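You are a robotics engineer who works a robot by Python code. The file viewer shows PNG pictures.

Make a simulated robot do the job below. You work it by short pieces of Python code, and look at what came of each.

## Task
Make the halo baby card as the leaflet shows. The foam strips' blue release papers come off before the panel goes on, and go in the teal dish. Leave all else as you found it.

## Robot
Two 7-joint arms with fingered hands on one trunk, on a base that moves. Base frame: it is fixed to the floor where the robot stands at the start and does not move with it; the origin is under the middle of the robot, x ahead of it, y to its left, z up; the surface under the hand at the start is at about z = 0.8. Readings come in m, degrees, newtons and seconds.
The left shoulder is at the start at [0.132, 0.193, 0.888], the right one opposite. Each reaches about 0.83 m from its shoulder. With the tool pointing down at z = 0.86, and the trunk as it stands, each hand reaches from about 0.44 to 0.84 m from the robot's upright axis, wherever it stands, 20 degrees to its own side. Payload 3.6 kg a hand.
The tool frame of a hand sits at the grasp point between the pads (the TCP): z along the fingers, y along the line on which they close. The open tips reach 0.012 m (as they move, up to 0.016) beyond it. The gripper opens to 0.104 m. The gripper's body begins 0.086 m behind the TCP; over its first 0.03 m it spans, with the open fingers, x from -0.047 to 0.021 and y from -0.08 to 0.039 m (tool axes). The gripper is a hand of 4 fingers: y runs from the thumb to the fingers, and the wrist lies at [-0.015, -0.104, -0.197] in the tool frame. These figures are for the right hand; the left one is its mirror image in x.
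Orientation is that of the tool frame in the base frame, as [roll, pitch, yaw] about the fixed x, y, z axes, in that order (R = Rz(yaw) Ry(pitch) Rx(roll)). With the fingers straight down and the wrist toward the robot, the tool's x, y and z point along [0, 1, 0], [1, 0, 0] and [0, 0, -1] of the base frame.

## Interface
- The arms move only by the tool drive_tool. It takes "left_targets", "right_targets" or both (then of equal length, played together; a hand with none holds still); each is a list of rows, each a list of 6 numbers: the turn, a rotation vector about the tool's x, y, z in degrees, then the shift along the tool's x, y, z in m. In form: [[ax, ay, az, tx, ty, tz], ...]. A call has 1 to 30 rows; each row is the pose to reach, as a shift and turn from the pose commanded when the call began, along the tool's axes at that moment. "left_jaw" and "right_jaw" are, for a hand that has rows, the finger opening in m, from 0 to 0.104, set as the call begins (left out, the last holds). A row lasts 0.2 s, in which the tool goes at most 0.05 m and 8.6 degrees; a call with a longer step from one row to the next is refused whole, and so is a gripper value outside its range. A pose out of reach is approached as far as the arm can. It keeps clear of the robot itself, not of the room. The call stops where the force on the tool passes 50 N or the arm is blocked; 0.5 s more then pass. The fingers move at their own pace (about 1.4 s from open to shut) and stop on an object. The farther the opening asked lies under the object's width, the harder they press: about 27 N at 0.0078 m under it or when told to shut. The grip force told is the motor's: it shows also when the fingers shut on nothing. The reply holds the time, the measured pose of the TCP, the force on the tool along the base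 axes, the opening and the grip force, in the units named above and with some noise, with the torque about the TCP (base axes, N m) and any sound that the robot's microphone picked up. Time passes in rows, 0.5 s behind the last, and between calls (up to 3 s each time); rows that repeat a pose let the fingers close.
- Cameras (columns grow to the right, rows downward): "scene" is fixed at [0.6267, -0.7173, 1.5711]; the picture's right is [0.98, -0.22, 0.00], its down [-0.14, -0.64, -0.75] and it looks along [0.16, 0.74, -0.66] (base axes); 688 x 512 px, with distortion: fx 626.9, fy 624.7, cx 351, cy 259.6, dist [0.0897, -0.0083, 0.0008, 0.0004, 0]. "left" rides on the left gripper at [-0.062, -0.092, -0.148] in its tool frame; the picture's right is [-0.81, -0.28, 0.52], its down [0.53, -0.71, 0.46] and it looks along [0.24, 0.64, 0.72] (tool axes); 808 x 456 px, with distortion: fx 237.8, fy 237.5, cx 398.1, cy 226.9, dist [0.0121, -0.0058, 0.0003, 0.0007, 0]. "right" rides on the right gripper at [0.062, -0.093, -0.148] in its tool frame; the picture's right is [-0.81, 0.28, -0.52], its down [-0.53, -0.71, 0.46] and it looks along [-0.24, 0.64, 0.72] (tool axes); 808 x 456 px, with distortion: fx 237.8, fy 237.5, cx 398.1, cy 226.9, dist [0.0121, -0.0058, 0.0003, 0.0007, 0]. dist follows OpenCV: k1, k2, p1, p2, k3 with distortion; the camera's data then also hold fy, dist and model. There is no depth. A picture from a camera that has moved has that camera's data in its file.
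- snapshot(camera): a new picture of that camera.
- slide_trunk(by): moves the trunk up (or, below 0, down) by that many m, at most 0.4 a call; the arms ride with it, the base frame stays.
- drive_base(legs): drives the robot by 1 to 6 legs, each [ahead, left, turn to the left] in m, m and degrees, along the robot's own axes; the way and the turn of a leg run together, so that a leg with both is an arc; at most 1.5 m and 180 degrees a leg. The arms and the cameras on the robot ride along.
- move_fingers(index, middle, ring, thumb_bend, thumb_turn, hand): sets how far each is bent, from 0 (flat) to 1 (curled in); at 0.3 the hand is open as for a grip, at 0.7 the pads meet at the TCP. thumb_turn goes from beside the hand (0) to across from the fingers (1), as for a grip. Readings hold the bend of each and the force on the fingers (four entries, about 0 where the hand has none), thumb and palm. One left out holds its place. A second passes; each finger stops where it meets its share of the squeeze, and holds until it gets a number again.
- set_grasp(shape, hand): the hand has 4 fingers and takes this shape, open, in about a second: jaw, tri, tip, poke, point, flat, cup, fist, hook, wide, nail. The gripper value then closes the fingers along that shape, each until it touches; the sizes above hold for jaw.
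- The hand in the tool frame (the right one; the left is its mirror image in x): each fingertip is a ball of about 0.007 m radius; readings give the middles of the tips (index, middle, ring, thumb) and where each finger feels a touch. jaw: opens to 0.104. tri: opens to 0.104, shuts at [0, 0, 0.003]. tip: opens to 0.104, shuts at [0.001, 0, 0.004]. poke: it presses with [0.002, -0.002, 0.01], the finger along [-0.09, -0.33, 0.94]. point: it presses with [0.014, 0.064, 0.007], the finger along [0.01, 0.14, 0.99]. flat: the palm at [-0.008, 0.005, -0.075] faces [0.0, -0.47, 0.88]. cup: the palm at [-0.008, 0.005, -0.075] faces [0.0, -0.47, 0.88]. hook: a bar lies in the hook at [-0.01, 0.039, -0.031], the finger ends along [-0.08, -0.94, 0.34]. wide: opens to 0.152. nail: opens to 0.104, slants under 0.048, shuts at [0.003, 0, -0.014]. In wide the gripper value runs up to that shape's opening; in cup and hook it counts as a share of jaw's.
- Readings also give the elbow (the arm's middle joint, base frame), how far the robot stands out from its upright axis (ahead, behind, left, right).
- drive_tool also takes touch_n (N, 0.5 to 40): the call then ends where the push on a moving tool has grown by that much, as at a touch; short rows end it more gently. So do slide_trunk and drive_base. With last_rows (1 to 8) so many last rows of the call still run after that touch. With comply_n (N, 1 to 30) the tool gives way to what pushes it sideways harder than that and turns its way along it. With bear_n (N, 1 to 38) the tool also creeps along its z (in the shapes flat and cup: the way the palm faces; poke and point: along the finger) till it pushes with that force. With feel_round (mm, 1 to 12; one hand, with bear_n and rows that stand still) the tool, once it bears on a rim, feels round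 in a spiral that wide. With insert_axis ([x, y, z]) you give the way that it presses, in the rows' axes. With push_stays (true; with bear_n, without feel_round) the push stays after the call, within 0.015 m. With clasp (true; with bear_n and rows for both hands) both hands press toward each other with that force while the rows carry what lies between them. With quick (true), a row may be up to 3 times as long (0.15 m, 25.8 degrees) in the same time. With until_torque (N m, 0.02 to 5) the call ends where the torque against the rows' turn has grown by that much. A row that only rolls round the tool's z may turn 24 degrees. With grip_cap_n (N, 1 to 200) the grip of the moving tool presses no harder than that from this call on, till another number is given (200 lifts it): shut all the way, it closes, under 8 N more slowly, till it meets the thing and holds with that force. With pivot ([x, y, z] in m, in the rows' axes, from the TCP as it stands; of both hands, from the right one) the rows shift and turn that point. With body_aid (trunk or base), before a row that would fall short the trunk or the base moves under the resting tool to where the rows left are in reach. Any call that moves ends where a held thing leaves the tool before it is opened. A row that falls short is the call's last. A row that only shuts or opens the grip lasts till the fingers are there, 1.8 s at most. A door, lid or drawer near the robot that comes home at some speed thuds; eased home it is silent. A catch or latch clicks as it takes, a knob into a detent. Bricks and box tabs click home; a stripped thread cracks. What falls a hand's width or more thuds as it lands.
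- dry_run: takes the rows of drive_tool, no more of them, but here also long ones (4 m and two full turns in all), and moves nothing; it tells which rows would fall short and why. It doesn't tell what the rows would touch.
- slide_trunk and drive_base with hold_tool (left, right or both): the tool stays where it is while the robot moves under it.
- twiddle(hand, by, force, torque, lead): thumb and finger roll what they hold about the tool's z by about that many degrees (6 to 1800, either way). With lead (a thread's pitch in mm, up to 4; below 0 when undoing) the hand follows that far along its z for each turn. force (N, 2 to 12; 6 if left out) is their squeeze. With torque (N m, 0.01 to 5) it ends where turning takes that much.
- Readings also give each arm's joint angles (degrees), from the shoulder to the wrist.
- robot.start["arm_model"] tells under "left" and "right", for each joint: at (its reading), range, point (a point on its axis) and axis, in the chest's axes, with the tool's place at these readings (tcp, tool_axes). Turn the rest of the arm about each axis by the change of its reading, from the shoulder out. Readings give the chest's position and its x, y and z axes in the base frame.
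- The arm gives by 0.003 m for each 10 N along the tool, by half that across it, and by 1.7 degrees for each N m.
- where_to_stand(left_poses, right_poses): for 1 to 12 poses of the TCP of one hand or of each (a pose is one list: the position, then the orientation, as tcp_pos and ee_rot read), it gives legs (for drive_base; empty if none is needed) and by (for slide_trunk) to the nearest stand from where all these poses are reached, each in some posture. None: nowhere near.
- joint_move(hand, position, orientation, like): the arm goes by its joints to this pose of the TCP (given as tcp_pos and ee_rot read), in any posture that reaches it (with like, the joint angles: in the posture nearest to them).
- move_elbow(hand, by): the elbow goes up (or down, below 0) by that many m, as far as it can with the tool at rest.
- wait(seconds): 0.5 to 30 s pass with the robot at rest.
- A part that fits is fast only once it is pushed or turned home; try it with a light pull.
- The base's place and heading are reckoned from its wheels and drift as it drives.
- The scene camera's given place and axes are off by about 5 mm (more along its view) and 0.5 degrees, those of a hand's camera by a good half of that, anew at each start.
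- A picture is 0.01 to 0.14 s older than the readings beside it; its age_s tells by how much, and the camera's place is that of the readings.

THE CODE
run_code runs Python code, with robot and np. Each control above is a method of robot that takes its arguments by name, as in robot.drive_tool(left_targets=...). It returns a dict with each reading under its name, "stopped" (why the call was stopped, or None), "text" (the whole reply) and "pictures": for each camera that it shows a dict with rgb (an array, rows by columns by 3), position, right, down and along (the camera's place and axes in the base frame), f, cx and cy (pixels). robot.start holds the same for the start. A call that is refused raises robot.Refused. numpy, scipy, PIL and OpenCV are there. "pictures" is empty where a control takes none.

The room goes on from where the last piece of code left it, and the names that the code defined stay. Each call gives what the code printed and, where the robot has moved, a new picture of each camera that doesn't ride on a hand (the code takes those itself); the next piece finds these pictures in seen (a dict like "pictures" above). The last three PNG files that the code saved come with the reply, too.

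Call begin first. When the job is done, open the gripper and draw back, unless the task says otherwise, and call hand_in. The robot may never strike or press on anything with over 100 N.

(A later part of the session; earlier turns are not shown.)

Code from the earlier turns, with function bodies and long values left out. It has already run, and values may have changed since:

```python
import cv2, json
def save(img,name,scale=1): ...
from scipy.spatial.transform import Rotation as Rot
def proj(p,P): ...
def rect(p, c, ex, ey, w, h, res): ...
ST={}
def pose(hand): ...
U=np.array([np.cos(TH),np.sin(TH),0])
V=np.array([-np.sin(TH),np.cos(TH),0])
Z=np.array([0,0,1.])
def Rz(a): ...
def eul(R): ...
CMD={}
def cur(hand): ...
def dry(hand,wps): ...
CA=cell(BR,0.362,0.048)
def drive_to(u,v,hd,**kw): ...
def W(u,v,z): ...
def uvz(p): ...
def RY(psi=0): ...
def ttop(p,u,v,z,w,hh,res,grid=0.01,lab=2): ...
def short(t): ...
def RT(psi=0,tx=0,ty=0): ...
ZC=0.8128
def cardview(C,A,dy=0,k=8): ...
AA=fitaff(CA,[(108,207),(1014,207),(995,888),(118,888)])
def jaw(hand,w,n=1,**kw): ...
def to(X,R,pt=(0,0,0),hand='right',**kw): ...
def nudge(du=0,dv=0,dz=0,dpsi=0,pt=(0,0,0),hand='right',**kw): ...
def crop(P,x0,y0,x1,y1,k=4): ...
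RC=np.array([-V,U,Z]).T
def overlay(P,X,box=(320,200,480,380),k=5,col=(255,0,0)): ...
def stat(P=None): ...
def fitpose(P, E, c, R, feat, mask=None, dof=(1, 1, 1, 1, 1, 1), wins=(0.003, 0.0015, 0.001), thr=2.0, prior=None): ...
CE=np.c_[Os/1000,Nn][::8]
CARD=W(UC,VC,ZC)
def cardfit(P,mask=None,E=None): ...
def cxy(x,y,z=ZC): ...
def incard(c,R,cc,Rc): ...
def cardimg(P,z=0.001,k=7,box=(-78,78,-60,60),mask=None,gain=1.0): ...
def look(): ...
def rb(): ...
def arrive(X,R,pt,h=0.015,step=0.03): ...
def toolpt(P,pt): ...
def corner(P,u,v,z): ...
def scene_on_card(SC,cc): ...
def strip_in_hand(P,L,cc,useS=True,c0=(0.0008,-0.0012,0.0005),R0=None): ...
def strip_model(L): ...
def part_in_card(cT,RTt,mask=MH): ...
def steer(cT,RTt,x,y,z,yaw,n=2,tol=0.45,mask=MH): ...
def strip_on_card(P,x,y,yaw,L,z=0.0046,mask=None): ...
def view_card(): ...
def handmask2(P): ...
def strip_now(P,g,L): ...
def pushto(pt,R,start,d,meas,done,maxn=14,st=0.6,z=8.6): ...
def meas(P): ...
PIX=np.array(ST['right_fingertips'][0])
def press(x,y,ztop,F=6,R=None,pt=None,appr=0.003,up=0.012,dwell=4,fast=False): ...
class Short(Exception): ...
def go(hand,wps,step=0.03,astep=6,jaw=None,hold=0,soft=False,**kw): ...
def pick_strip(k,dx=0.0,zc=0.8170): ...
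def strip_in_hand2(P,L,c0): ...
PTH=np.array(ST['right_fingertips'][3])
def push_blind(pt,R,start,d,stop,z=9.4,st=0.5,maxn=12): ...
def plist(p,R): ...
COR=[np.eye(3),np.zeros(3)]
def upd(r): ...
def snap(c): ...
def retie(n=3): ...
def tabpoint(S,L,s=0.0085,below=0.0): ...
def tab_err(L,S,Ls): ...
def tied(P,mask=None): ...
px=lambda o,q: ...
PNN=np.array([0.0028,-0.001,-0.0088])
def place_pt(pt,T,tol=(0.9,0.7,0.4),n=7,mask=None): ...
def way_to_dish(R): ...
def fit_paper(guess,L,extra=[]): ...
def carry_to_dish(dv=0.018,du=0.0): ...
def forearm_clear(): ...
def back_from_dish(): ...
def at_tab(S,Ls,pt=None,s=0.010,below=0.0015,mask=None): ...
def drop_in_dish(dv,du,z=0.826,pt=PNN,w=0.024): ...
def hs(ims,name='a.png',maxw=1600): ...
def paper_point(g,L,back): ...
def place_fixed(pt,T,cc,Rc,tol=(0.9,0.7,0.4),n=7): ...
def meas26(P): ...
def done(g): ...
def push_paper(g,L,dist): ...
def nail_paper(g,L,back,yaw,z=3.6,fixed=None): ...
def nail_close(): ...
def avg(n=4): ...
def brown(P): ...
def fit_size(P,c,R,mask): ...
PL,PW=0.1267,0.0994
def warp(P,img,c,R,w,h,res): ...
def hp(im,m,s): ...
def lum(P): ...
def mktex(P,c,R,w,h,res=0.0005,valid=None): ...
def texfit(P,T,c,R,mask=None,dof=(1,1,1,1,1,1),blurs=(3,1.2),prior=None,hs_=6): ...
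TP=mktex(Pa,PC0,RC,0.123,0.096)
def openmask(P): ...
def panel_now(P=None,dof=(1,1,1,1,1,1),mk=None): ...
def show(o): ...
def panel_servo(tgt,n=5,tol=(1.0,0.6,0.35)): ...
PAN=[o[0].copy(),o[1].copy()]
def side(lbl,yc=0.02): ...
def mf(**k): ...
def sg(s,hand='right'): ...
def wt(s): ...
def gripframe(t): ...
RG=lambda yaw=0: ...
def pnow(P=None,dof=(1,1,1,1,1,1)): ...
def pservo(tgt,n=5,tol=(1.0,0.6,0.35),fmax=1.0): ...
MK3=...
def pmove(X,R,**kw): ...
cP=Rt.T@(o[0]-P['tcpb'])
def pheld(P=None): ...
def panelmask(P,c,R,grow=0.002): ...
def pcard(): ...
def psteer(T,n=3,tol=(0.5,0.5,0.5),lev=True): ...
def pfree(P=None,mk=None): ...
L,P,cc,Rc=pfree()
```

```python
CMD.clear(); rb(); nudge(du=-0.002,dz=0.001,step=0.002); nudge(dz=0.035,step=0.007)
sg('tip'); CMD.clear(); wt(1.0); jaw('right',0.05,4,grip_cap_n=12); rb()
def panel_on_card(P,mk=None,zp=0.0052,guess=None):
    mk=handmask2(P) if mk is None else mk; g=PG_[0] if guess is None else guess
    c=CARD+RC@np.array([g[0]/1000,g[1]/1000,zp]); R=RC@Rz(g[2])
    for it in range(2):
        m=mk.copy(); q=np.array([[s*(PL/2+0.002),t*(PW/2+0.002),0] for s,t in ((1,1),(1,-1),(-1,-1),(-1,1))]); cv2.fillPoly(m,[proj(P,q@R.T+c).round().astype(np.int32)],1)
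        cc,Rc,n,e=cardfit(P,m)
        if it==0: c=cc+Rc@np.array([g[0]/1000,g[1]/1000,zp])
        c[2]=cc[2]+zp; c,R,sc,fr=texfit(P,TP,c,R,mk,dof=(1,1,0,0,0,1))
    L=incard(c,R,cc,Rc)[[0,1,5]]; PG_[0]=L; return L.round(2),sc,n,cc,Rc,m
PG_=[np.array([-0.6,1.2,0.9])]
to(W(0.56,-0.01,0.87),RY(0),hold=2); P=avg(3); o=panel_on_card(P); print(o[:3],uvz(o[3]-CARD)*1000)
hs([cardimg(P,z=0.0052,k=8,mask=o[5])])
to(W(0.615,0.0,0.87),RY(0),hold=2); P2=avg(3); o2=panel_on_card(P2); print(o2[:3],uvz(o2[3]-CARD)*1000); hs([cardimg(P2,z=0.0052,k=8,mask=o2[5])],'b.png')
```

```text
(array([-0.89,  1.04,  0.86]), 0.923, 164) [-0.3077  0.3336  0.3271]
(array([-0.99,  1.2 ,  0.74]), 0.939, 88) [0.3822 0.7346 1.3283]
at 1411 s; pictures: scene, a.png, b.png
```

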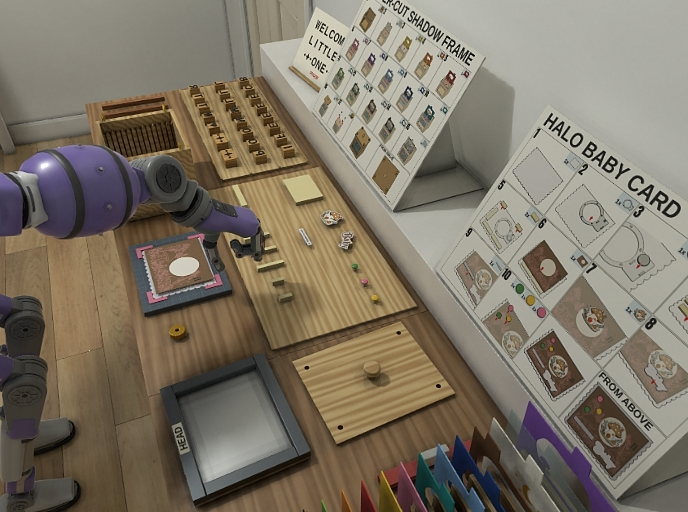

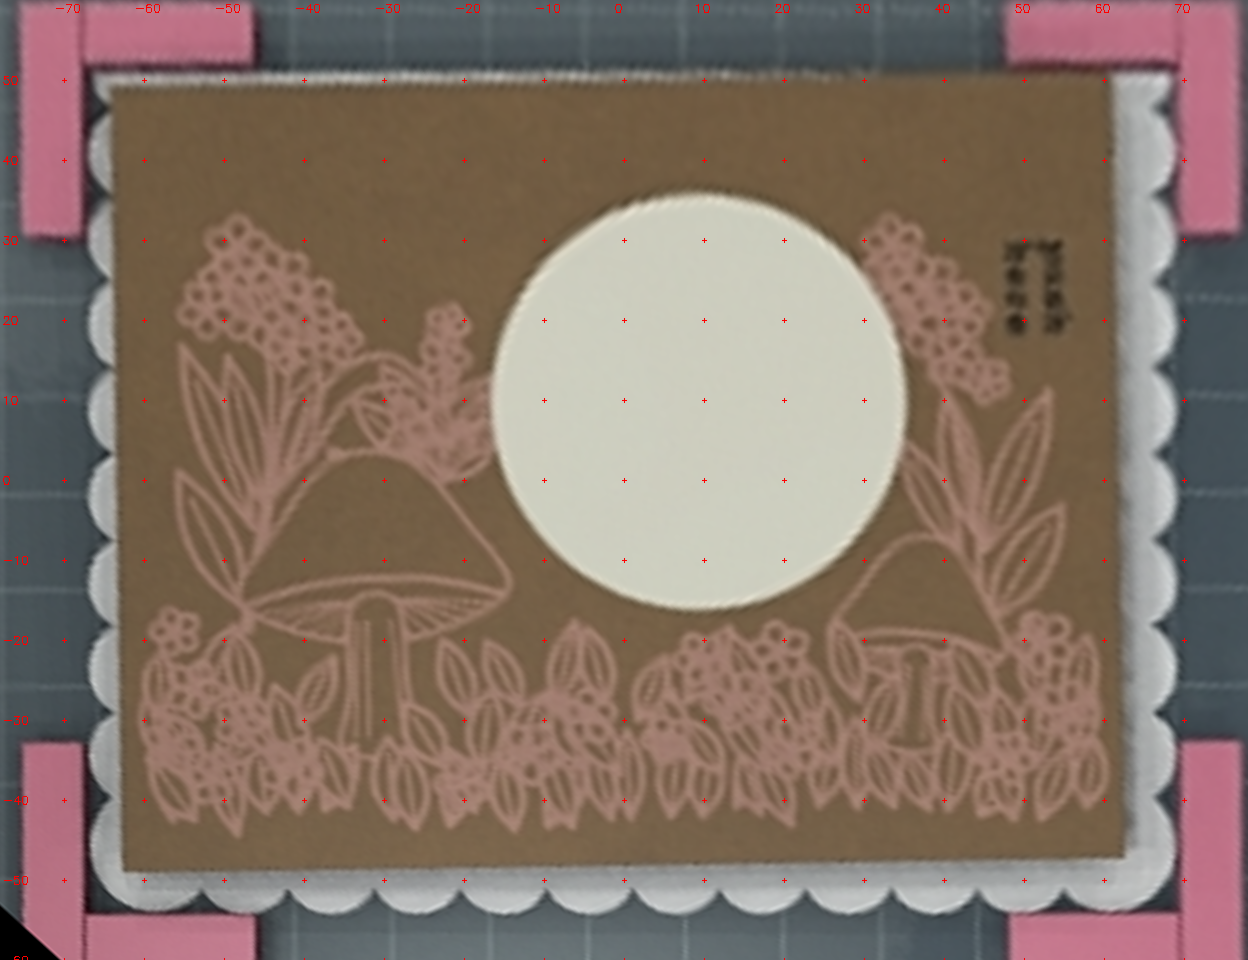

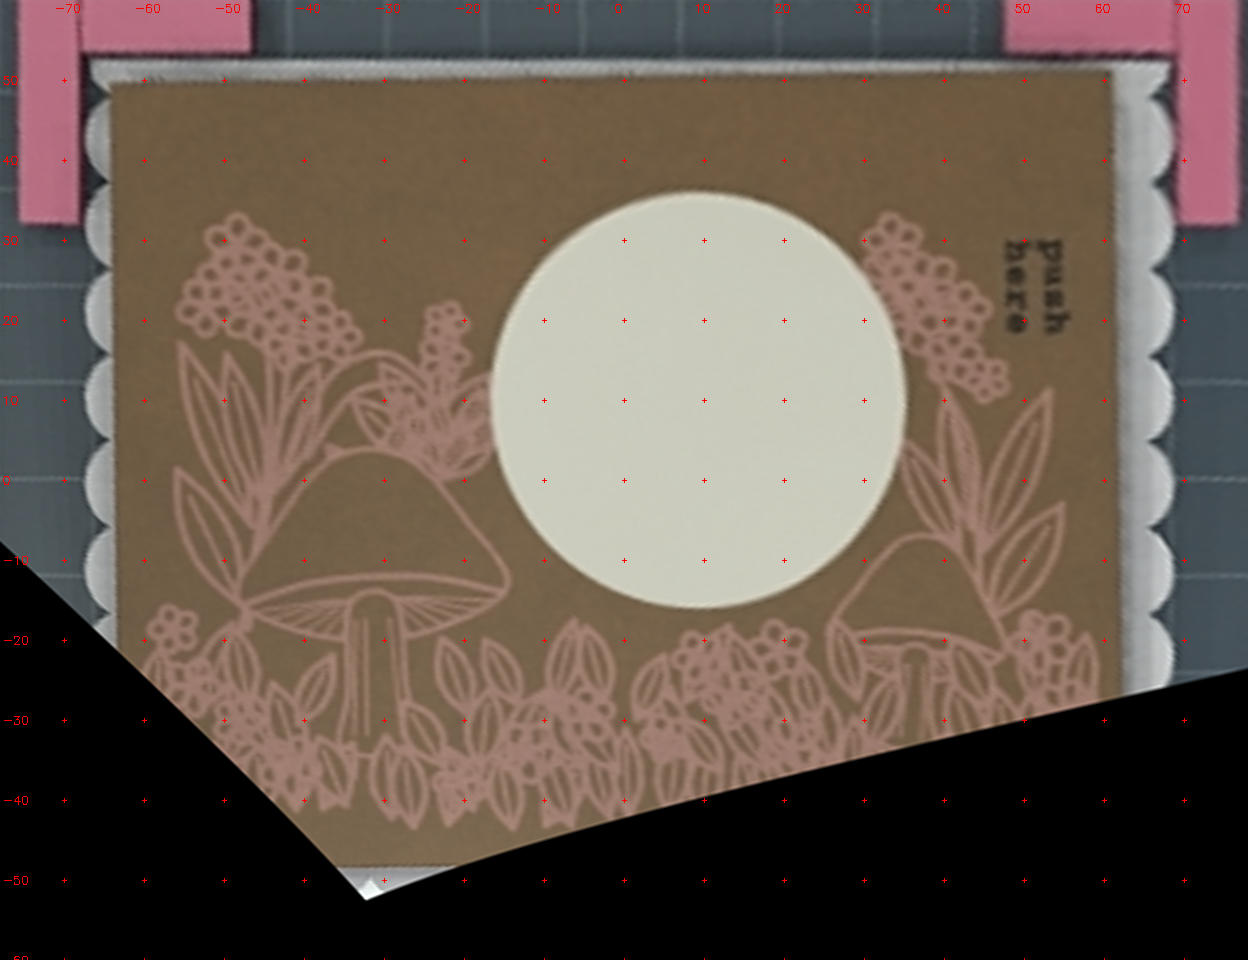

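```python
print(PIX,ST['right_fingertips'])
RI=RT(0,7,0); PI_=np.array(ST['right_fingertips'][0])
start=(37,60.0); z=7.9
to(cxy(*start,0.85),RI,PI_); arrive(cxy(*start,ZC+z/1000+0.001),RI,PI_,h=0.014)
def pstate(pt):
    P=look(); o=panel_on_card(P); L=o[4].T@(toolpt(P,pt)-o[3])*1000; f=max(ST['right_finger forces']); print('  tip',L.round(1),'panel',o[0],o[1],o[2],f); return L,o[0],f
for i in range(3):
    L,g,f=pstate(PI_); d=(np.array([*start,z])-L)/1000
    if np.abs(d).max()<0.0006: break
    nudge(du=d[1]*0.8,dv=-d[0]*0.8,dz=d[2]*0.8,step=0.004,hold=2)
g0=g.copy()
for i in range(12):
    nudge(du=-0.0005,dv=-0.00008,dz=float(np.clip(z-L[2],-0.5,0.5))*0.0005,hold=2); L,g,f=pstate(PI_)
    if g[1]-g0[1]<-0.65 or f>0.9: break
nudge(du=0.002); nudge(dz=0.025,step=0.007)
to(W(0.56,-0.01,0.87),RY(0),hold=2); P=avg(3); o=panel_on_card(P); print(o[:3]); hs([cardimg(P,z=0.0052,k=6,mask=o[5])])
```

```text
[-0.0005  0.0321  0.0045] [[-0.0004, 0.0324, 0.0038], [-0.009, -0.0035, -0.0475], [-0.0251, -0.0069, -0.0545], [-0.0001, -0.0335, 0.0033]]
Traceback (most recent call last):
  File "code177", line 8, in panel_on_card
    cc,Rc,n,e=cardfit(P,m)
              ~~~~~~~^^^^^
  File "code44", line 9, in cardfit
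    return fitpose(P,CE if E is None else E,CARD,RC,f,(HM>0) if mask is None else mask,dof=(1,1,1,0,0,1),wins=(0.003,0.0015,0.001),thr=2)
  File "code43", line 26, in fitpose
    s=least_squares(f,np.zeros(dof.sum()),loss='cauchy',f_scale=0.2,x_scale=np.array([.001]*3+[.02]*3)[dof])
  File "code43", line 23, in f
    X=o0+Dv*(((cc-o0)@RRn[:,2])/(Dv@RRn[:,2]))[:,None]; L=((X-cc)@RRn)[:,:2]
                                 ~~^~~~~~~~~
ValueError: matmul: Input operand 1 has a mismatch in its core dimension 0, with gufunc signature (n?,k),(k,m?)->(n?,m?) (size 3 is different from 0)
at 1414 s; pictures: scene
```

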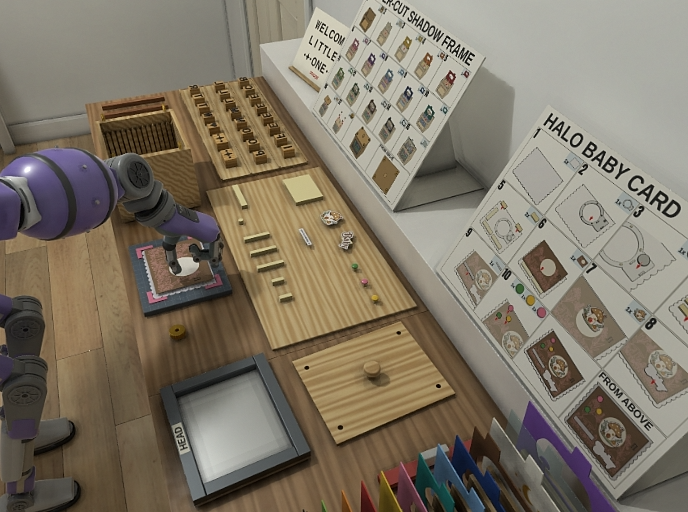

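```python
CREF=[CARD+W(-0.0006,0.001,0.0003)]
def cardfit2(P,m,c0=None):
    c0=CREF[0] if c0 is None else c0; f=P['rgb'][...,1].astype(np.float32)
    pr=lambda cc,R: np.r_[(cc-c0)*1000*0.05,np.degrees(Rot.from_matrix(RC.T@R).as_rotvec()[2])*0.3]
    return fitpose(P,CE,c0,RC,f,m,dof=(1,1,1,0,0,1),wins=(0.002,0.0012,0.001),thr=2,prior=pr)
PL,PW=0.1253,0.0983
def panel_on_card(P,mk=None,zp=0.0050,guess=None):
    mk=handmask2(P) if mk is None else mk; g=PG_[0] if guess is None else guess
    c=CREF[0]+RC@np.array([g[0]/1000,g[1]/1000,zp]); R=RC@Rz(g[2])
    c,R,sc,fr=texfit(P,TP,c,R,mk,dof=(1,1,0,0,0,1),blurs=(3,))
    for it in range(2):
        m=mk.copy(); q=np.array([[s*(PL/2-0.0003),t*(PW/2-0.0003),0] for s,t in ((1,1),(1,-1),(-1,-1),(-1,1))]); cv2.fillPoly(m,[proj(P,q@R.T+c).round().astype(np.int32)],1)
        cc,Rc,n,e=cardfit2(P,m,c-RC@np.array([g[0]/1000,g[1]/1000,zp]))
        o_=np.array(P['position']); c=o_+(c-o_)*(cc[2]+zp-o_[2])/(c[2]-o_[2]); c,R,sc,fr=texfit(P,TP,c,R,mk,dof=(1,1,0,0,0,1),blurs=(1.2,))
    L=incard(c,R,cc,Rc)[[0,1,5]]; PG_[0]=L; return L.round(2),sc,n,cc,Rc,m
# rescale the template to the size measured on the card
s_=0.1253/0.1267; TP=dict(TP); TP['w']*=s_; TP['h']*=s_; TP['res']*=s_
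for Q in (P,P2): print(panel_on_card(Q)[:3])
Q=look(); o=panel_on_card(Q); print(o[:3],uvz(o[3]-CARD)*1000)
save(overlay(Q,o[3]+np.c_[CE[:,:2],np.zeros(len(CE))]@o[4].T,box=(200,160,500,440),k=4),'a.png')
```

```text
(array([-0.84,  1.08,  0.78]), 0.989, 257)
(array([-0.89,  1.3 ,  0.74]), 0.988, 176)
(array([-0.98,  1.13,  0.86]), 0.986, 213) [-0.5411  0.3367  1.4252]
at 1414 s; pictures: a.png
```

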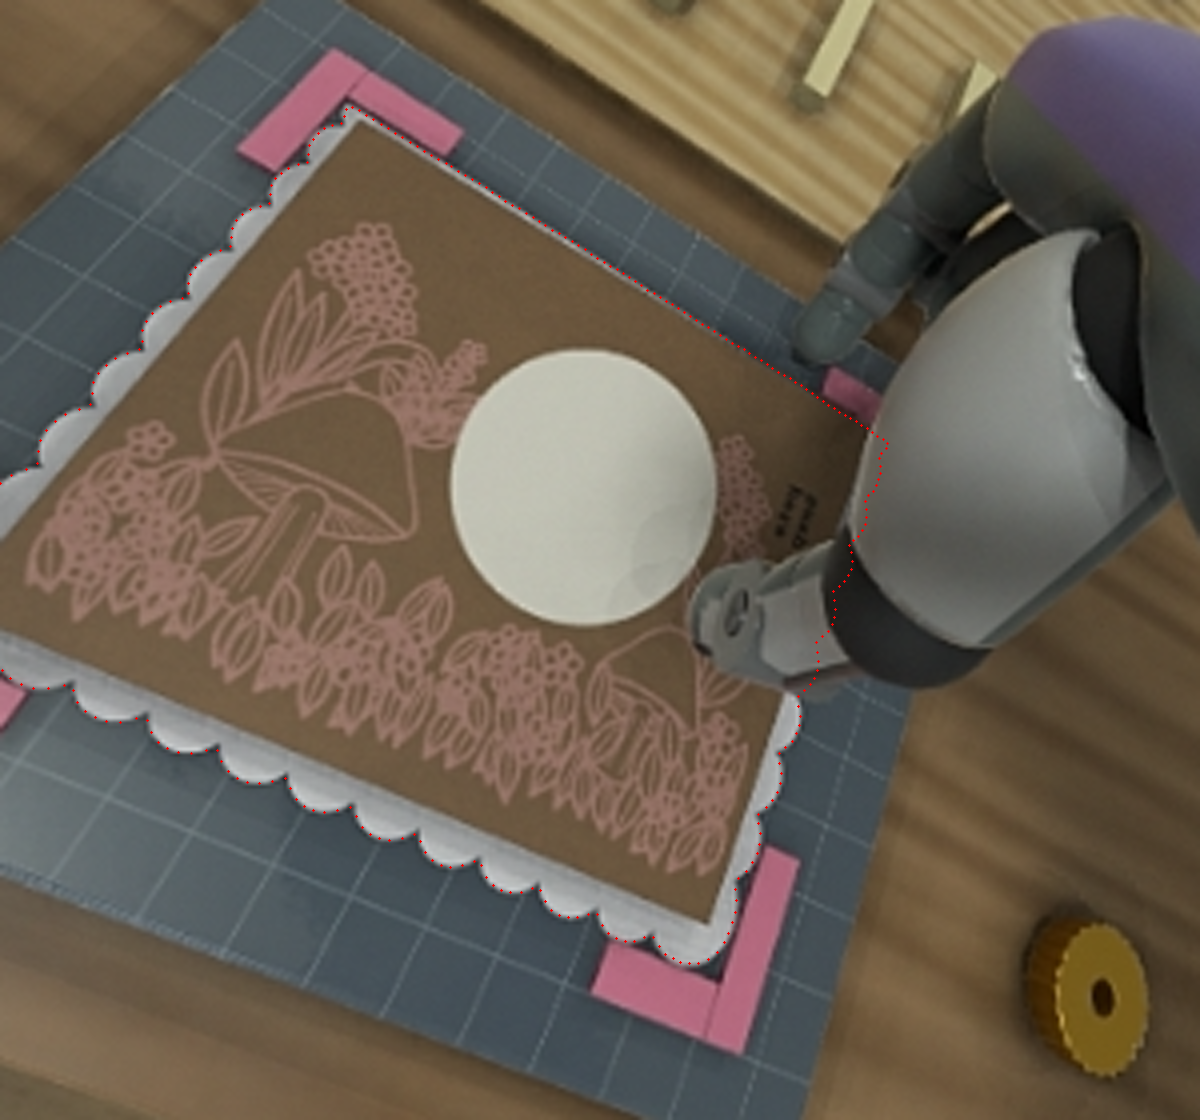

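```python
for i in range(4):
    L,g,f=pstate(PI_); d=(np.array([*start,z])-L)/1000
    if np.abs(d).max()<0.0006 or f>0.8: break
    k=0.9 if np.abs(d).max()>0.003 else 0.6; nudge(du=d[1]*k,dv=-d[0]*k,dz=d[2]*k,step=0.004,hold=2)
g0=g.copy()
for i in range(14):
    nudge(du=-0.0005,dv=-0.00008,dz=float(np.clip(z-L[2],-0.5,0.5))*0.0005,hold=2); L,g,f=pstate(PI_)
    if g[1]-g0[1]<-0.65 or f>1.2: break
nudge(du=0.002); nudge(dz=0.025,step=0.007)
to(W(0.56,-0.01,0.87),RY(0),hold=2); P=avg(3); o=panel_on_card(P); print(o[:3]); hs([cardimg(P,z=0.0052,k=6,mask=o[5])])
```

```text
tip [38.2 60.3 16.2] panel [-0.98  1.13  0.87] 0.985 213 0.1
  tip [36.7 60.3  8. ] panel [-1.    1.14  0.85] 0.985 228 0.1
  tip [37.5 59.8  8.1] panel [-1.    1.12  0.87] 0.983 225 0.0
  tip [37.2 58.9  8. ] panel [-1.01  1.12  0.86] 0.984 210 0.0
  tip [38.  58.4  8.1] panel [-0.99  1.14  0.87] 0.984 200 0.0
  tip [38.1 58.5  8.1] panel [-1.01  1.13  0.86] 0.984 198 0.1
  tip [37.7 57.6  8. ] panel [-1.07  0.94  0.7 ] 0.984 231 0.1
  tip [37.7 57.6  8.1] panel [-1.09  0.91  0.67] 0.984 233 0.0
  tip [38.6 57.2  8.1] panel [-1.01  0.62  0.34] 0.984 240 0.1
  tip [38.3 56.3  7.2] panel [-1.55 -0.29 -0.26] 0.984 240 0.1
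(array([-1.42, -0.31, -0.35]), 0.988, 305)
at 1423 s; pictures: scene, a.png
```

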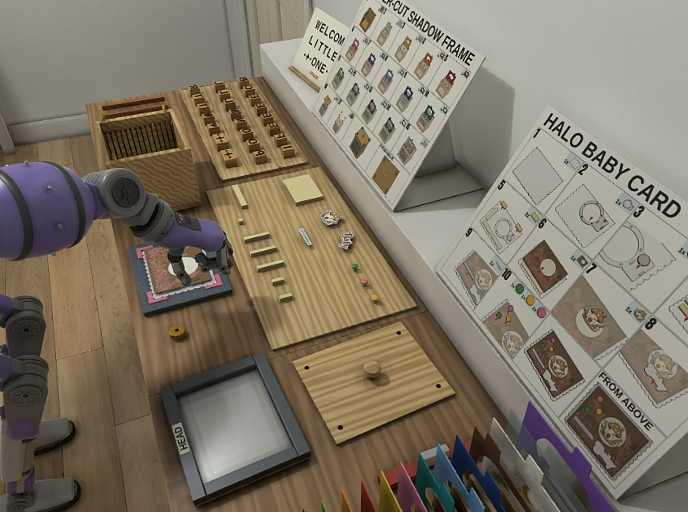

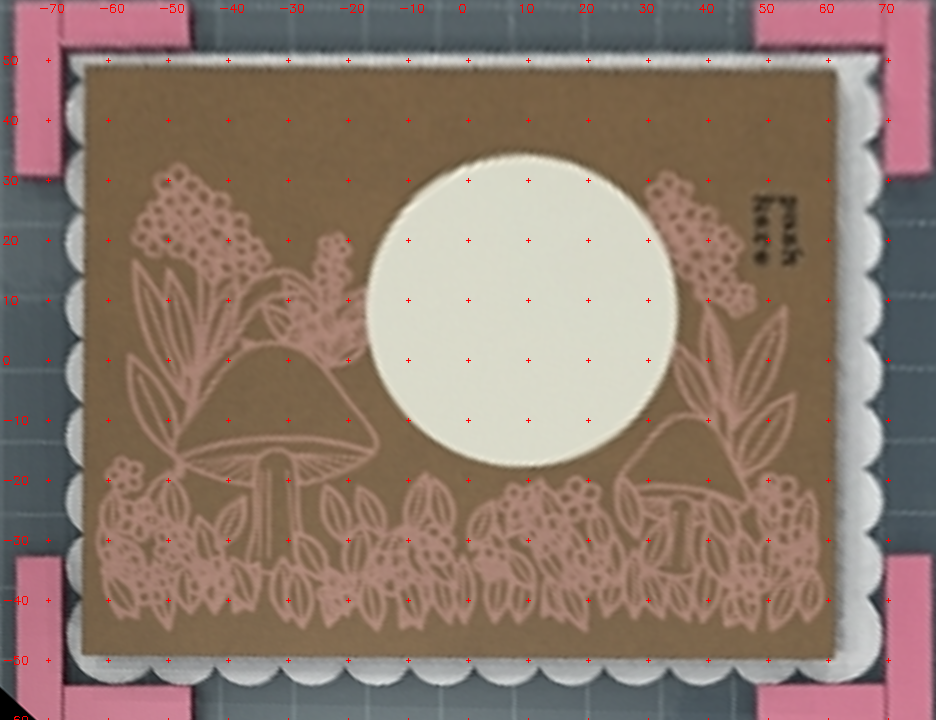

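```python
RH2=RT(0,-6,0); start=(-74.0,-12.0); z=8.0
to(cxy(*start,0.85),RH2,PTH); arrive(cxy(*start,ZC+z/1000+0.001),RH2,PTH,h=0.014)
for i in range(4):
    L,g,f=pstate(PTH); d=(np.array([*start,z])-L)/1000
    if np.abs(d).max()<0.0007 or f>0.8: break
    k=0.9 if np.abs(d).max()>0.003 else 0.6; nudge(du=d[1]*k,dv=-d[0]*k,dz=d[2]*k,step=0.004,hold=2)
save(crop(look(),280,200,560,450,4),'b.png'); g0=g.copy(); print(g0)
```

```text
tip [-71.2 -10.4  17.7] panel [-1.68 -0.53 -0.28] 0.84 162 0.1
  tip [-74.1 -11.9   9.5] panel [-1.67 -0.47 -0.23] 0.918 141 0.1
  tip [-73.9 -11.9   8.2] panel [-1.72 -0.54 -0.22] 0.917 151 0.1
[-1.72 -0.54 -0.22]
at 1428 s; pictures: scene, b.png
```

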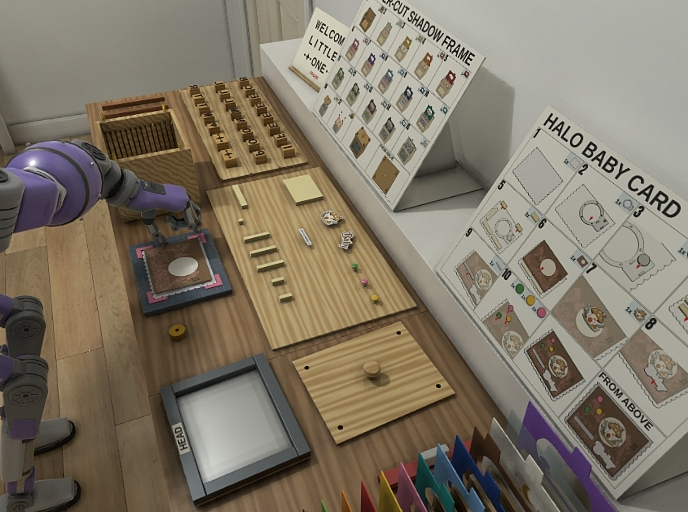

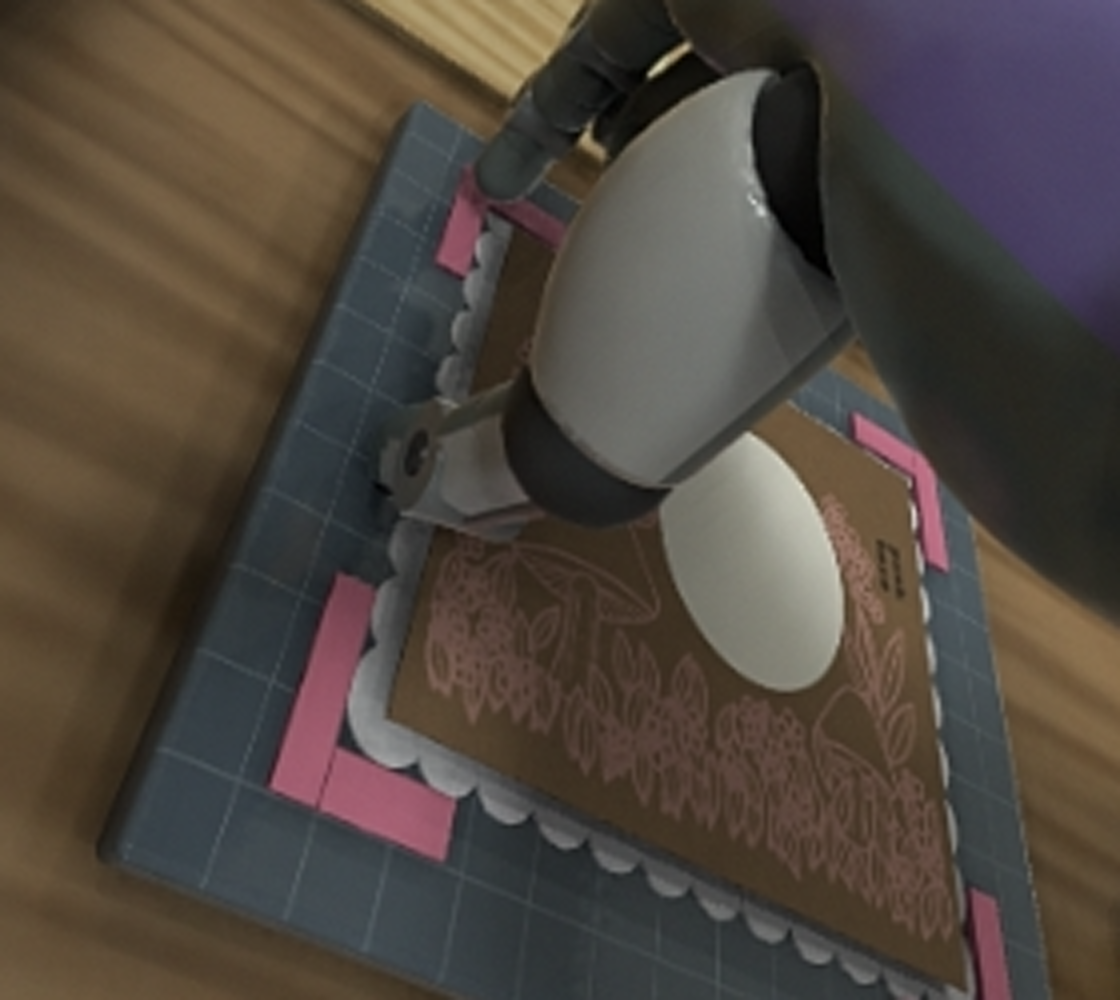

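```python
for i in range(18):
    nudge(du=0.00005,dv=-0.00045,dz=float(np.clip(z-L[2],-0.5,0.5))*0.0004,hold=2); L,g,f=pstate(PTH)
    if g[0]-g0[0]>0.9 or f>1.5: break
nudge(dv=0.002); nudge(dz=0.025,step=0.007)
to(W(0.56,-0.01,0.87),RY(0),hold=2); P=avg(3); o=panel_on_card(P); print(o[:3]); hs([cardimg(P,z=0.0052,k=6,mask=o[5])])
```

```text
tip [-73.9 -11.8   8.2] panel [-1.73 -0.54 -0.25] 0.918 153 0.1
  tip [-72.8 -11.4   8.6] panel [-1.56 -0.45 -0.32] 0.915 138 0.1
  tip [-71.9 -11.6   7.6] panel [-1.82 -0.59 -0.19] 0.915 147 0.5
  tip [-71.8 -11.6   7.6] panel [-1.85 -0.62 -0.21] 0.911 148 0.5
  tip [-71.9 -11.7   8.8] panel [-1.66 -0.49 -0.22] 0.933 139 0.6
  tip [-70.7 -12.1   7.5] panel [-1.76 -0.65 -0.23] 0.891 153 0.6
  tip [-70.9 -11.8   8.8] panel [-1.35 -0.43 -0.32] 0.924 143 1.6
(array([-1.02, -0.23, -0.42]), 0.988, 307)
at 1437 s; pictures: scene, a.png
```

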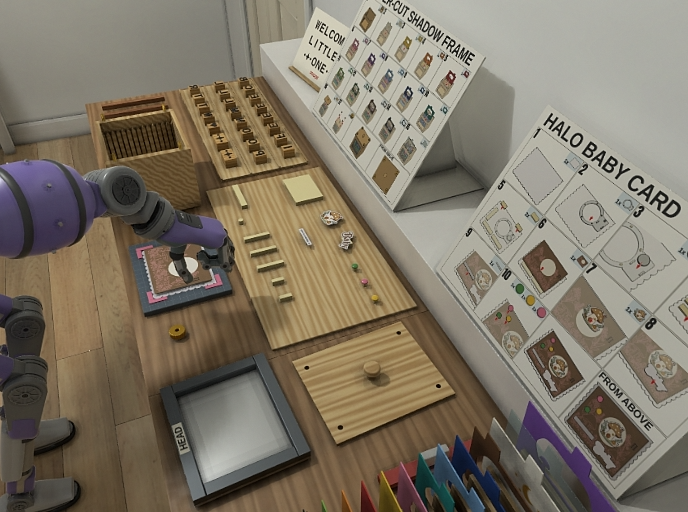

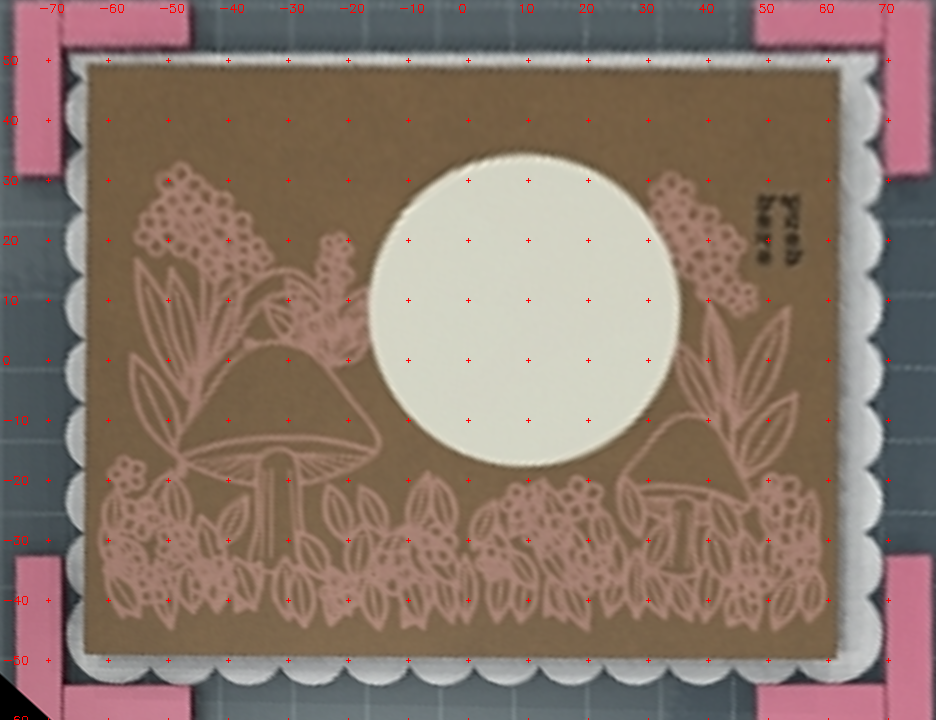

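```python
LV=cardview(CA,AA); print(LV.shape,CA.shape,AA); save(LV,'a.png')
```

```text
(1024, 1280, 3) (1000, 1100, 3) [[  6.4583   0.0082]
 [  0.0409  -6.4487]
 [557.2032 554.7363]]
at 1437 s; pictures: a.png
```

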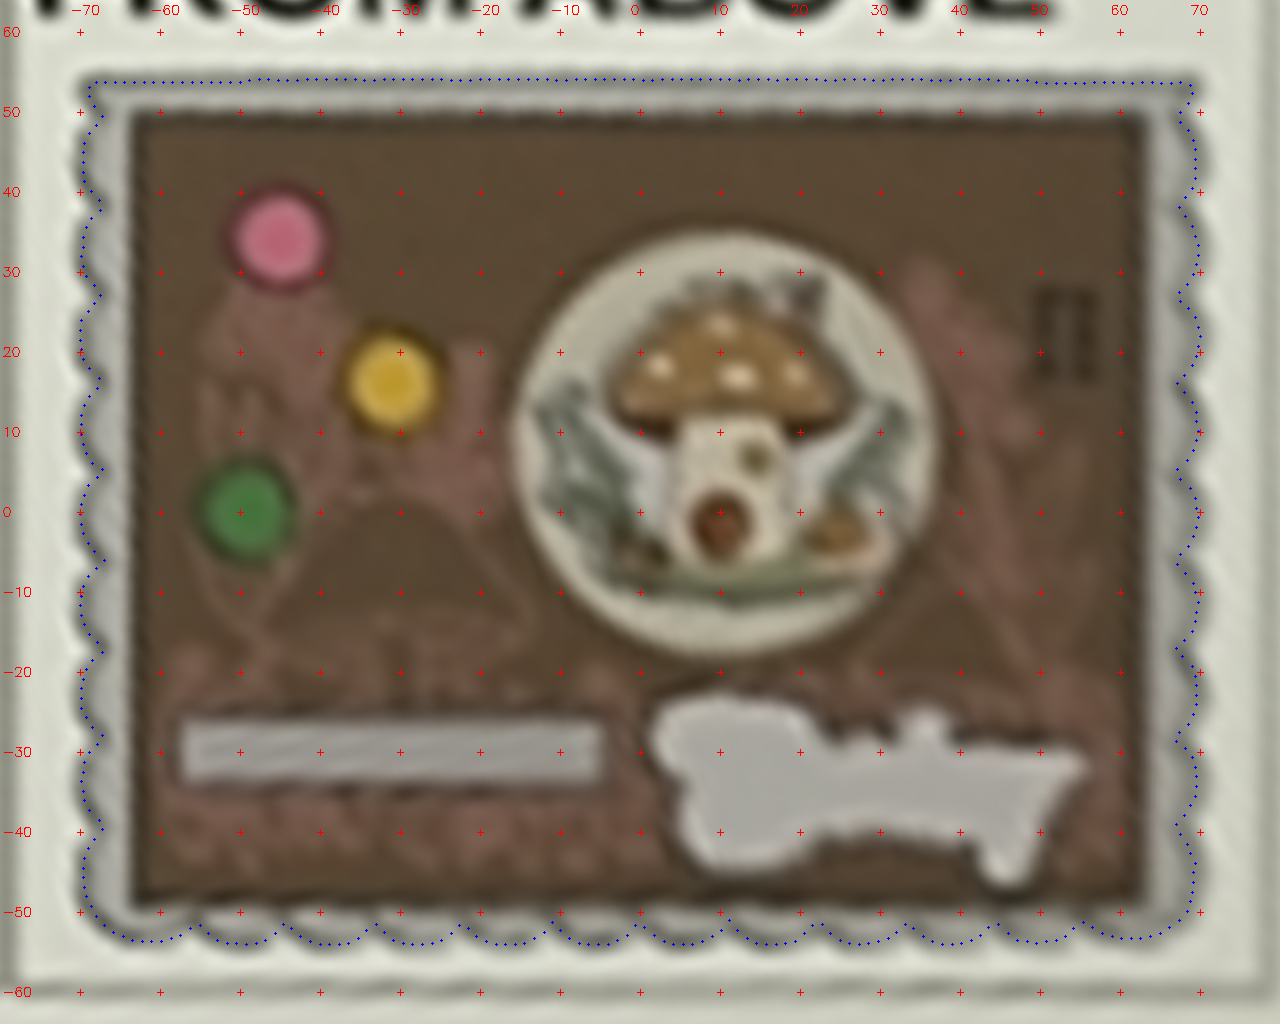

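```python
start=(-73.5,-22.0); z=8.8
to(cxy(*start,0.85),RH2,PTH); arrive(cxy(*start,ZC+z/1000+0.001),RH2,PTH,h=0.014)
gs=[]
for i in range(4):
    L,g,f=pstate(PTH); d=(np.array([*start,z])-L)/1000
    if np.abs(d).max()<0.0007 or f>0.8: break
    k=0.9 if np.abs(d).max()>0.003 else 0.6; nudge(du=d[1]*k,dv=-d[0]*k,dz=d[2]*k,step=0.004,hold=2)
g0=g.copy()
for i in range(16):
    nudge(du=0.00008,dv=-0.00042,dz=float(np.clip(z-L[2],-0.5,0.5))*0.0003,hold=2); L,g,f=pstate(PTH)
    if g[0]-g0[0]>0.6 or f>2.0: break
nudge(dv=0.002); nudge(dz=0.025,step=0.007)
to(W(0.56,-0.01,0.87),RY(0),hold=2); P=avg(3); o=panel_on_card(P); print(o[:3])
```

```text
tip [-72.2 -20.8  17.4] panel [-1.22 -0.43 -0.27] 0.889 139 0.1
  tip [-72.9 -22.   10.2] panel [-1.07 -0.35 -0.37] 0.935 118 0.1
  tip [-72.9 -22.1   9.2] panel [-1.12 -0.33 -0.33] 0.93 122 0.1
  tip [-73.  -22.    9.2] panel [-1.05 -0.33 -0.38] 0.934 124 0.1
  tip [-72.8 -22.2   8.3] panel [-1.21 -0.42 -0.26] 0.927 127 0.2
  tip [-72.7 -22.1   7.7] panel [-1.43 -0.52 -0.26] 0.916 138 1.0
  tip [-71.6 -21.6   8.2] panel [-1.4  -0.52 -0.21] 0.905 143 0.1
  tip [-71.7 -21.8   8.7] panel [-1.22 -0.39 -0.23] 0.926 123 0.1
  tip [-70.7 -22.1   8.4] panel [-1.26 -0.45 -0.27] 0.921 140 0.4
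  tip [-70.6 -22.    8.4] panel [-1.28 -0.46 -0.22] 0.901 140 0.1
  tip [-70.7 -22.2   8.5] panel [-1.27 -0.42 -0.23] 0.926 145 0.0
  tip [-69.6 -21.6   8.8] panel [-0.05  0.02  0.07] 0.924 125 0.3
(array([0.08, 0.16, 0.  ]), 0.988, 306)
at 1452 s; pictures: scene
```

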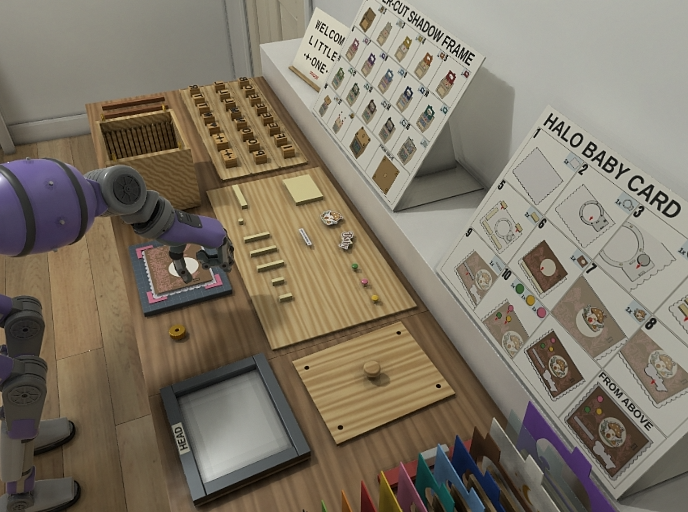

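```python
sg('poke'); CMD.clear(); wt(1.0); rb()
for x,y in ((-54,2),(-29,-37.5),(31,-37.5),(50,41.5),(-44,42)):
    press(x,y,ZC+0.0050,F=6,fast=True); nudge(dz=0.004)
nudge(dz=0.015)
to(W(0.56,-0.01,0.87),RY(0),hold=2); P=avg(3); o=panel_on_card(P); print(o[:3]); hs([cardimg(P,z=0.0052,k=6,mask=o[5])])
```

```text
press (-54, 2) ff [7.5, 0.0, 0.0, 0.1, 0.1, 0.0] F [-1.07, 0.13, 7.1] touch [array([-56.6,   3. , 817.6])]
press (-29, -37.5) ff [8.9, 0.0, 0.0, 0.1, 0.0, 0.1] F [-1.14, -0.64, 8.81] touch [array([-30.6, -40.2, 816.8])]
press (31, -37.5) ff [6.1, 0.1, 0.1, 0.2, 0.0, 0.0] F [-0.78, -1.19, 7.23] touch [array([ 28.7, -39.2, 815.9])]
press (50, 41.5) ff [8.8, 0.0, 0.1, 0.1, 0.1, 0.1] F [-2.69, 0.02, 7.54] touch [array([ 45.3,  38. , 816.5])]
press (-44, 42) ff [6.2, 0.0, 0.1, 0.1, 0.0, 0.1] F [0.36, 0.09, 6.02] touch [array([-45.1,  42.2, 814.4])]
(array([0.02, 0.49, 0.07]), 0.989, 306)
at 1502 s; pictures: scene, a.png
```

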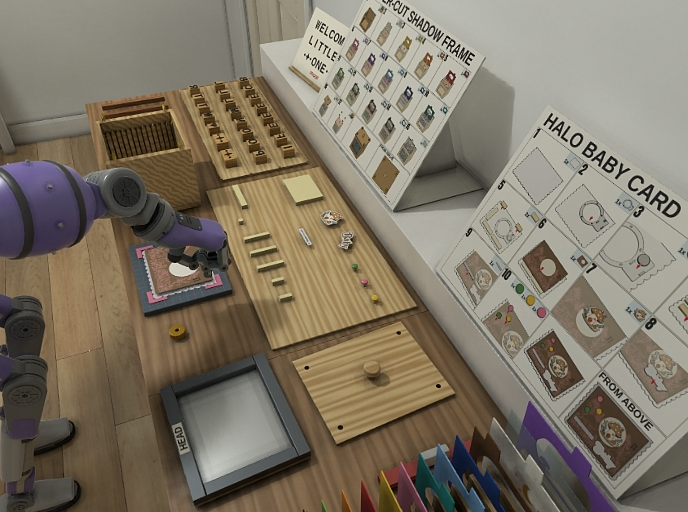

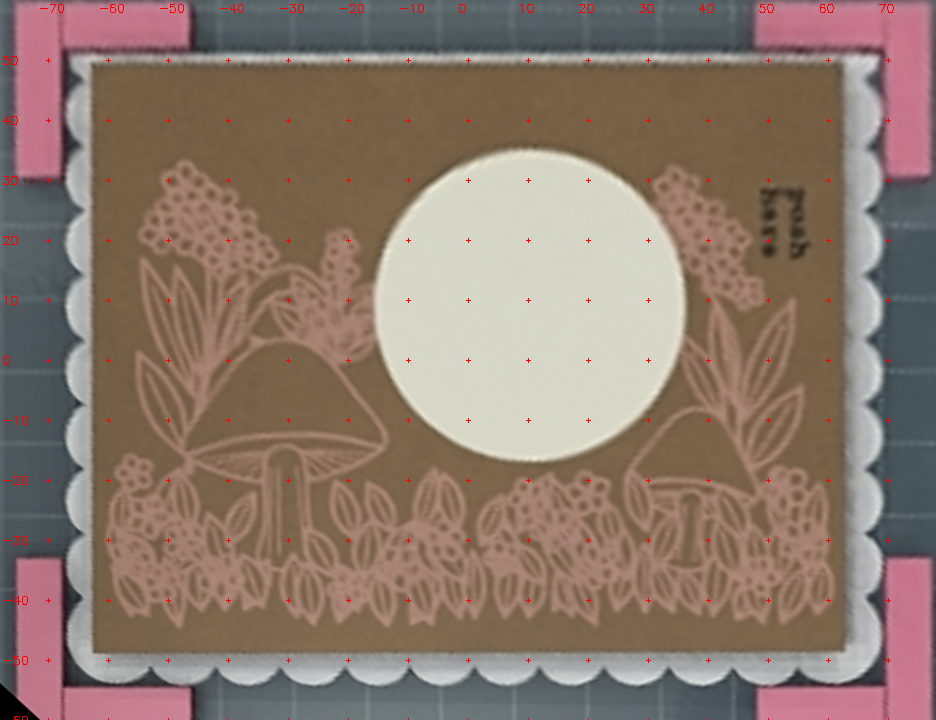

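```python
sg('nail'); CMD.clear(); wt(1.0); jaw('right',0.046,4,grip_cap_n=5); rb()
SV=[]
for (u,v,z) in ((0.76,0.03,0.86),(0.835,0.035,0.85),(0.835,-0.05,0.85)):
    try:
        to(W(u,v,z),RY(0),hold=2); SV.append(avg(4))
    except Short as ex: print(u,v,ex)
ZK=0.8164
hs([ttop(SV[1],0.81,0.08,ZK,0.16,0.12,0.0001)])
hs([ttop(SV[0],0.81,0.08,ZK,0.16,0.12,0.0002),ttop(SV[-1],0.81,0.04,ZK,0.16,0.12,0.0002)],'b.png')
```

```text
0.835 0.035 right hand would fall short: row 1 (row 1: joint 7 at its end (1 is at the shoulder); short by 0.033 m and 0.0 degrees; the last pose is in reach with the trunk moved by -0.05 m; with body_aid the robot looks for a place from which the rows are in reach)
0.835 -0.05 right hand would fall short: row 1 (row 1: joint 7 at its end (1 is at the shoulder); short by 0.075 m and 0.0 degrees; the last pose is in reach with the trunk moved by -0.2 m; with body_aid the robot looks for a place from which the rows are in reach)
Traceback (most recent call last):
  File "code186", line 8, in <module>
    hs([ttop(SV[1],0.81,0.08,ZK,0.16,0.12,0.0001)])
             ~~^^^
IndexError: list index out of range
at 1508 s; pictures: scene
```

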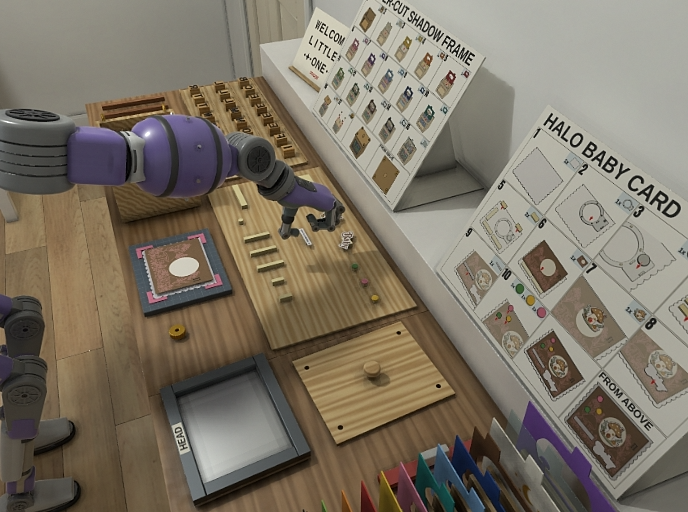

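```python
REFP=P; REFC=o[3].copy()
def retie2(n=3):
    cs_=[];an=[]
    for i in range(n):
        to(W(0.55+0.01*i,-0.015+0.008*i,0.87),RY(0),hold=2); Q=look()
        a=rect(REFP,REFC+Z*0.004,-V,-U,0.13,0.10,0.0005); b=rect(Q,CARD+Z*0.004,-V,-U,0.19,0.16,0.0005)
        _,mx,_,(x,y)=cv2.minMaxLoc(cv2.matchTemplate(b,a,cv2.TM_CCOEFF_NORMED)); old=CREF[0]; CREF[0]=CARD-V*(x-60)*0.0005-U*(y-60)*0.0005
        oo=panel_on_card(Q); CREF[0]=old; print(round(mx,2),oo[:3],uvz(oo[3]-CARD)*1000,eul(oo[4]@RC.T)[2]); cs_.append(oo[3]); an.append(eul(oo[4]@RC.T)[2])
    c=np.mean(cs_,0); Rn=Rz(-np.mean(an)); t=CARD-Rn@c; t[2]=0
    COR[0],COR[1]=Rn@COR[0],Rn@COR[1]+t; upd({}); CMD.clear(); CREF[0]=CARD.copy(); print('COR',eul(COR[0]),COR[1],'base',uvz([*ST['robot x, y, heading'][:2],0]),ST['robot x, y, heading'][2])
to(W(0.62,0.10,1.04),RY(0)); print(ST.get('stands out'),{k:v for k,v in ST.items() if 'out' in k or 'ahead' in k})
drive_to(0.075,0.17,10.2); print(uvz(pose('right')[0]),uvz(pose('left')[0]))
to(W(0.56,-0.02,1.02),RY(0)); retie2()
```

```text
[0.615, 0.26, 0.539, 0.534] {'stands out': [0.615, 0.26, 0.539, 0.534], "right joints allow a turn about the tool's z of": [160.0, -20.0], "left joints allow a turn about the tool's z of": [70.0, -60.0], 'right hand out of reach, approached as far as the arm can': 'row 1 (row 1: joint 4 at its end (1 is at the shoulder); short by 0.008 m and 2.0 degrees)'}
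None [np.float64(0.04227512043471326), np.float64(0.18545394745763427), np.float64(10.461804624862767)]
[ 0.6258 -0.0915  1.0423] [0.5582 0.6139 1.1983]
0.93 (array([-0.03,  0.46,  0.07]), 0.989, 291) [-1.3789 -1.6309  0.3913] 0.15697300764676173
0.93 (array([-0.  ,  0.49,  0.08]), 0.989, 301) [-0.4979 -0.4564  0.4096] 0.11061948110717489
0.93 (array([-0.02,  0.54,  0.08]), 0.987, 293) [-0.8958 -0.6757  0.4279] 0.03771154203475363
COR [0.   0.   0.16] [ 0.0009 -0.0013  0.    ] base [0.0755 0.1762 0.    ] 10.360036614599869
at 1517 s; pictures: scene
```

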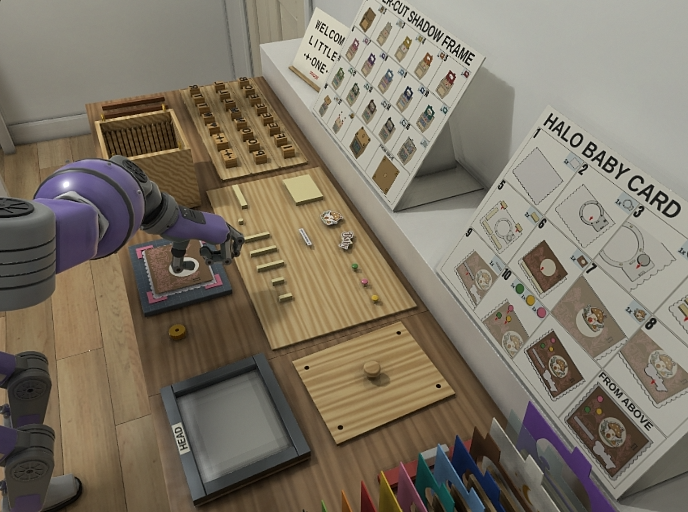

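```python
for nm,X_,psi in (('mush',W(0.831,0.121,0.8155),0),('baby',W(0.832,0.041,0.8155),-25),('sent',W(0.762,0.08,0.8155),0),('dot',W(0.817,-0.125,0.8155),0),('pm',cxy(10,9,0.82),0),('pb',cxy(29,-35,0.82),0),('ps',cxy(-31,-30,0.82),0),('pd',cxy(-49,0,0.82),0)):
    R_=RT(psi,-2.2,0); print(nm,short(dry('right',[(X_-R_@PNN+Z*0.03,R_),(X_-R_@PNN,R_)]))[:230])
SV=[]
for (u,v,z) in ((0.76,0.03,0.86),(0.835,0.035,0.85),(0.835,-0.04,0.85)):
    try:
        to(W(u,v,z),RY(0),hold=2); SV.append(avg(4))
    except Short as ex: print(u,v,ex)
ZK=0.8164
hs([ttop(SV[0],0.81,0.08,ZK,0.16,0.12,0.0002),ttop(SV[-1],0.81,0.04,ZK,0.16,0.12,0.0002)],'b.png')
if len(SV)>1: hs([ttop(SV[1],0.81,0.08,ZK,0.16,0.12,0.0001)])
```

```text
mush every row is in reach
baby every row is in reach
sent every row is in reach
dot every row is in reach
pm every row is in reach
pb every row is in reach
ps every row is in reach
pd every row is in reach
at 1522 s; pictures: scene, b.png, a.png
```

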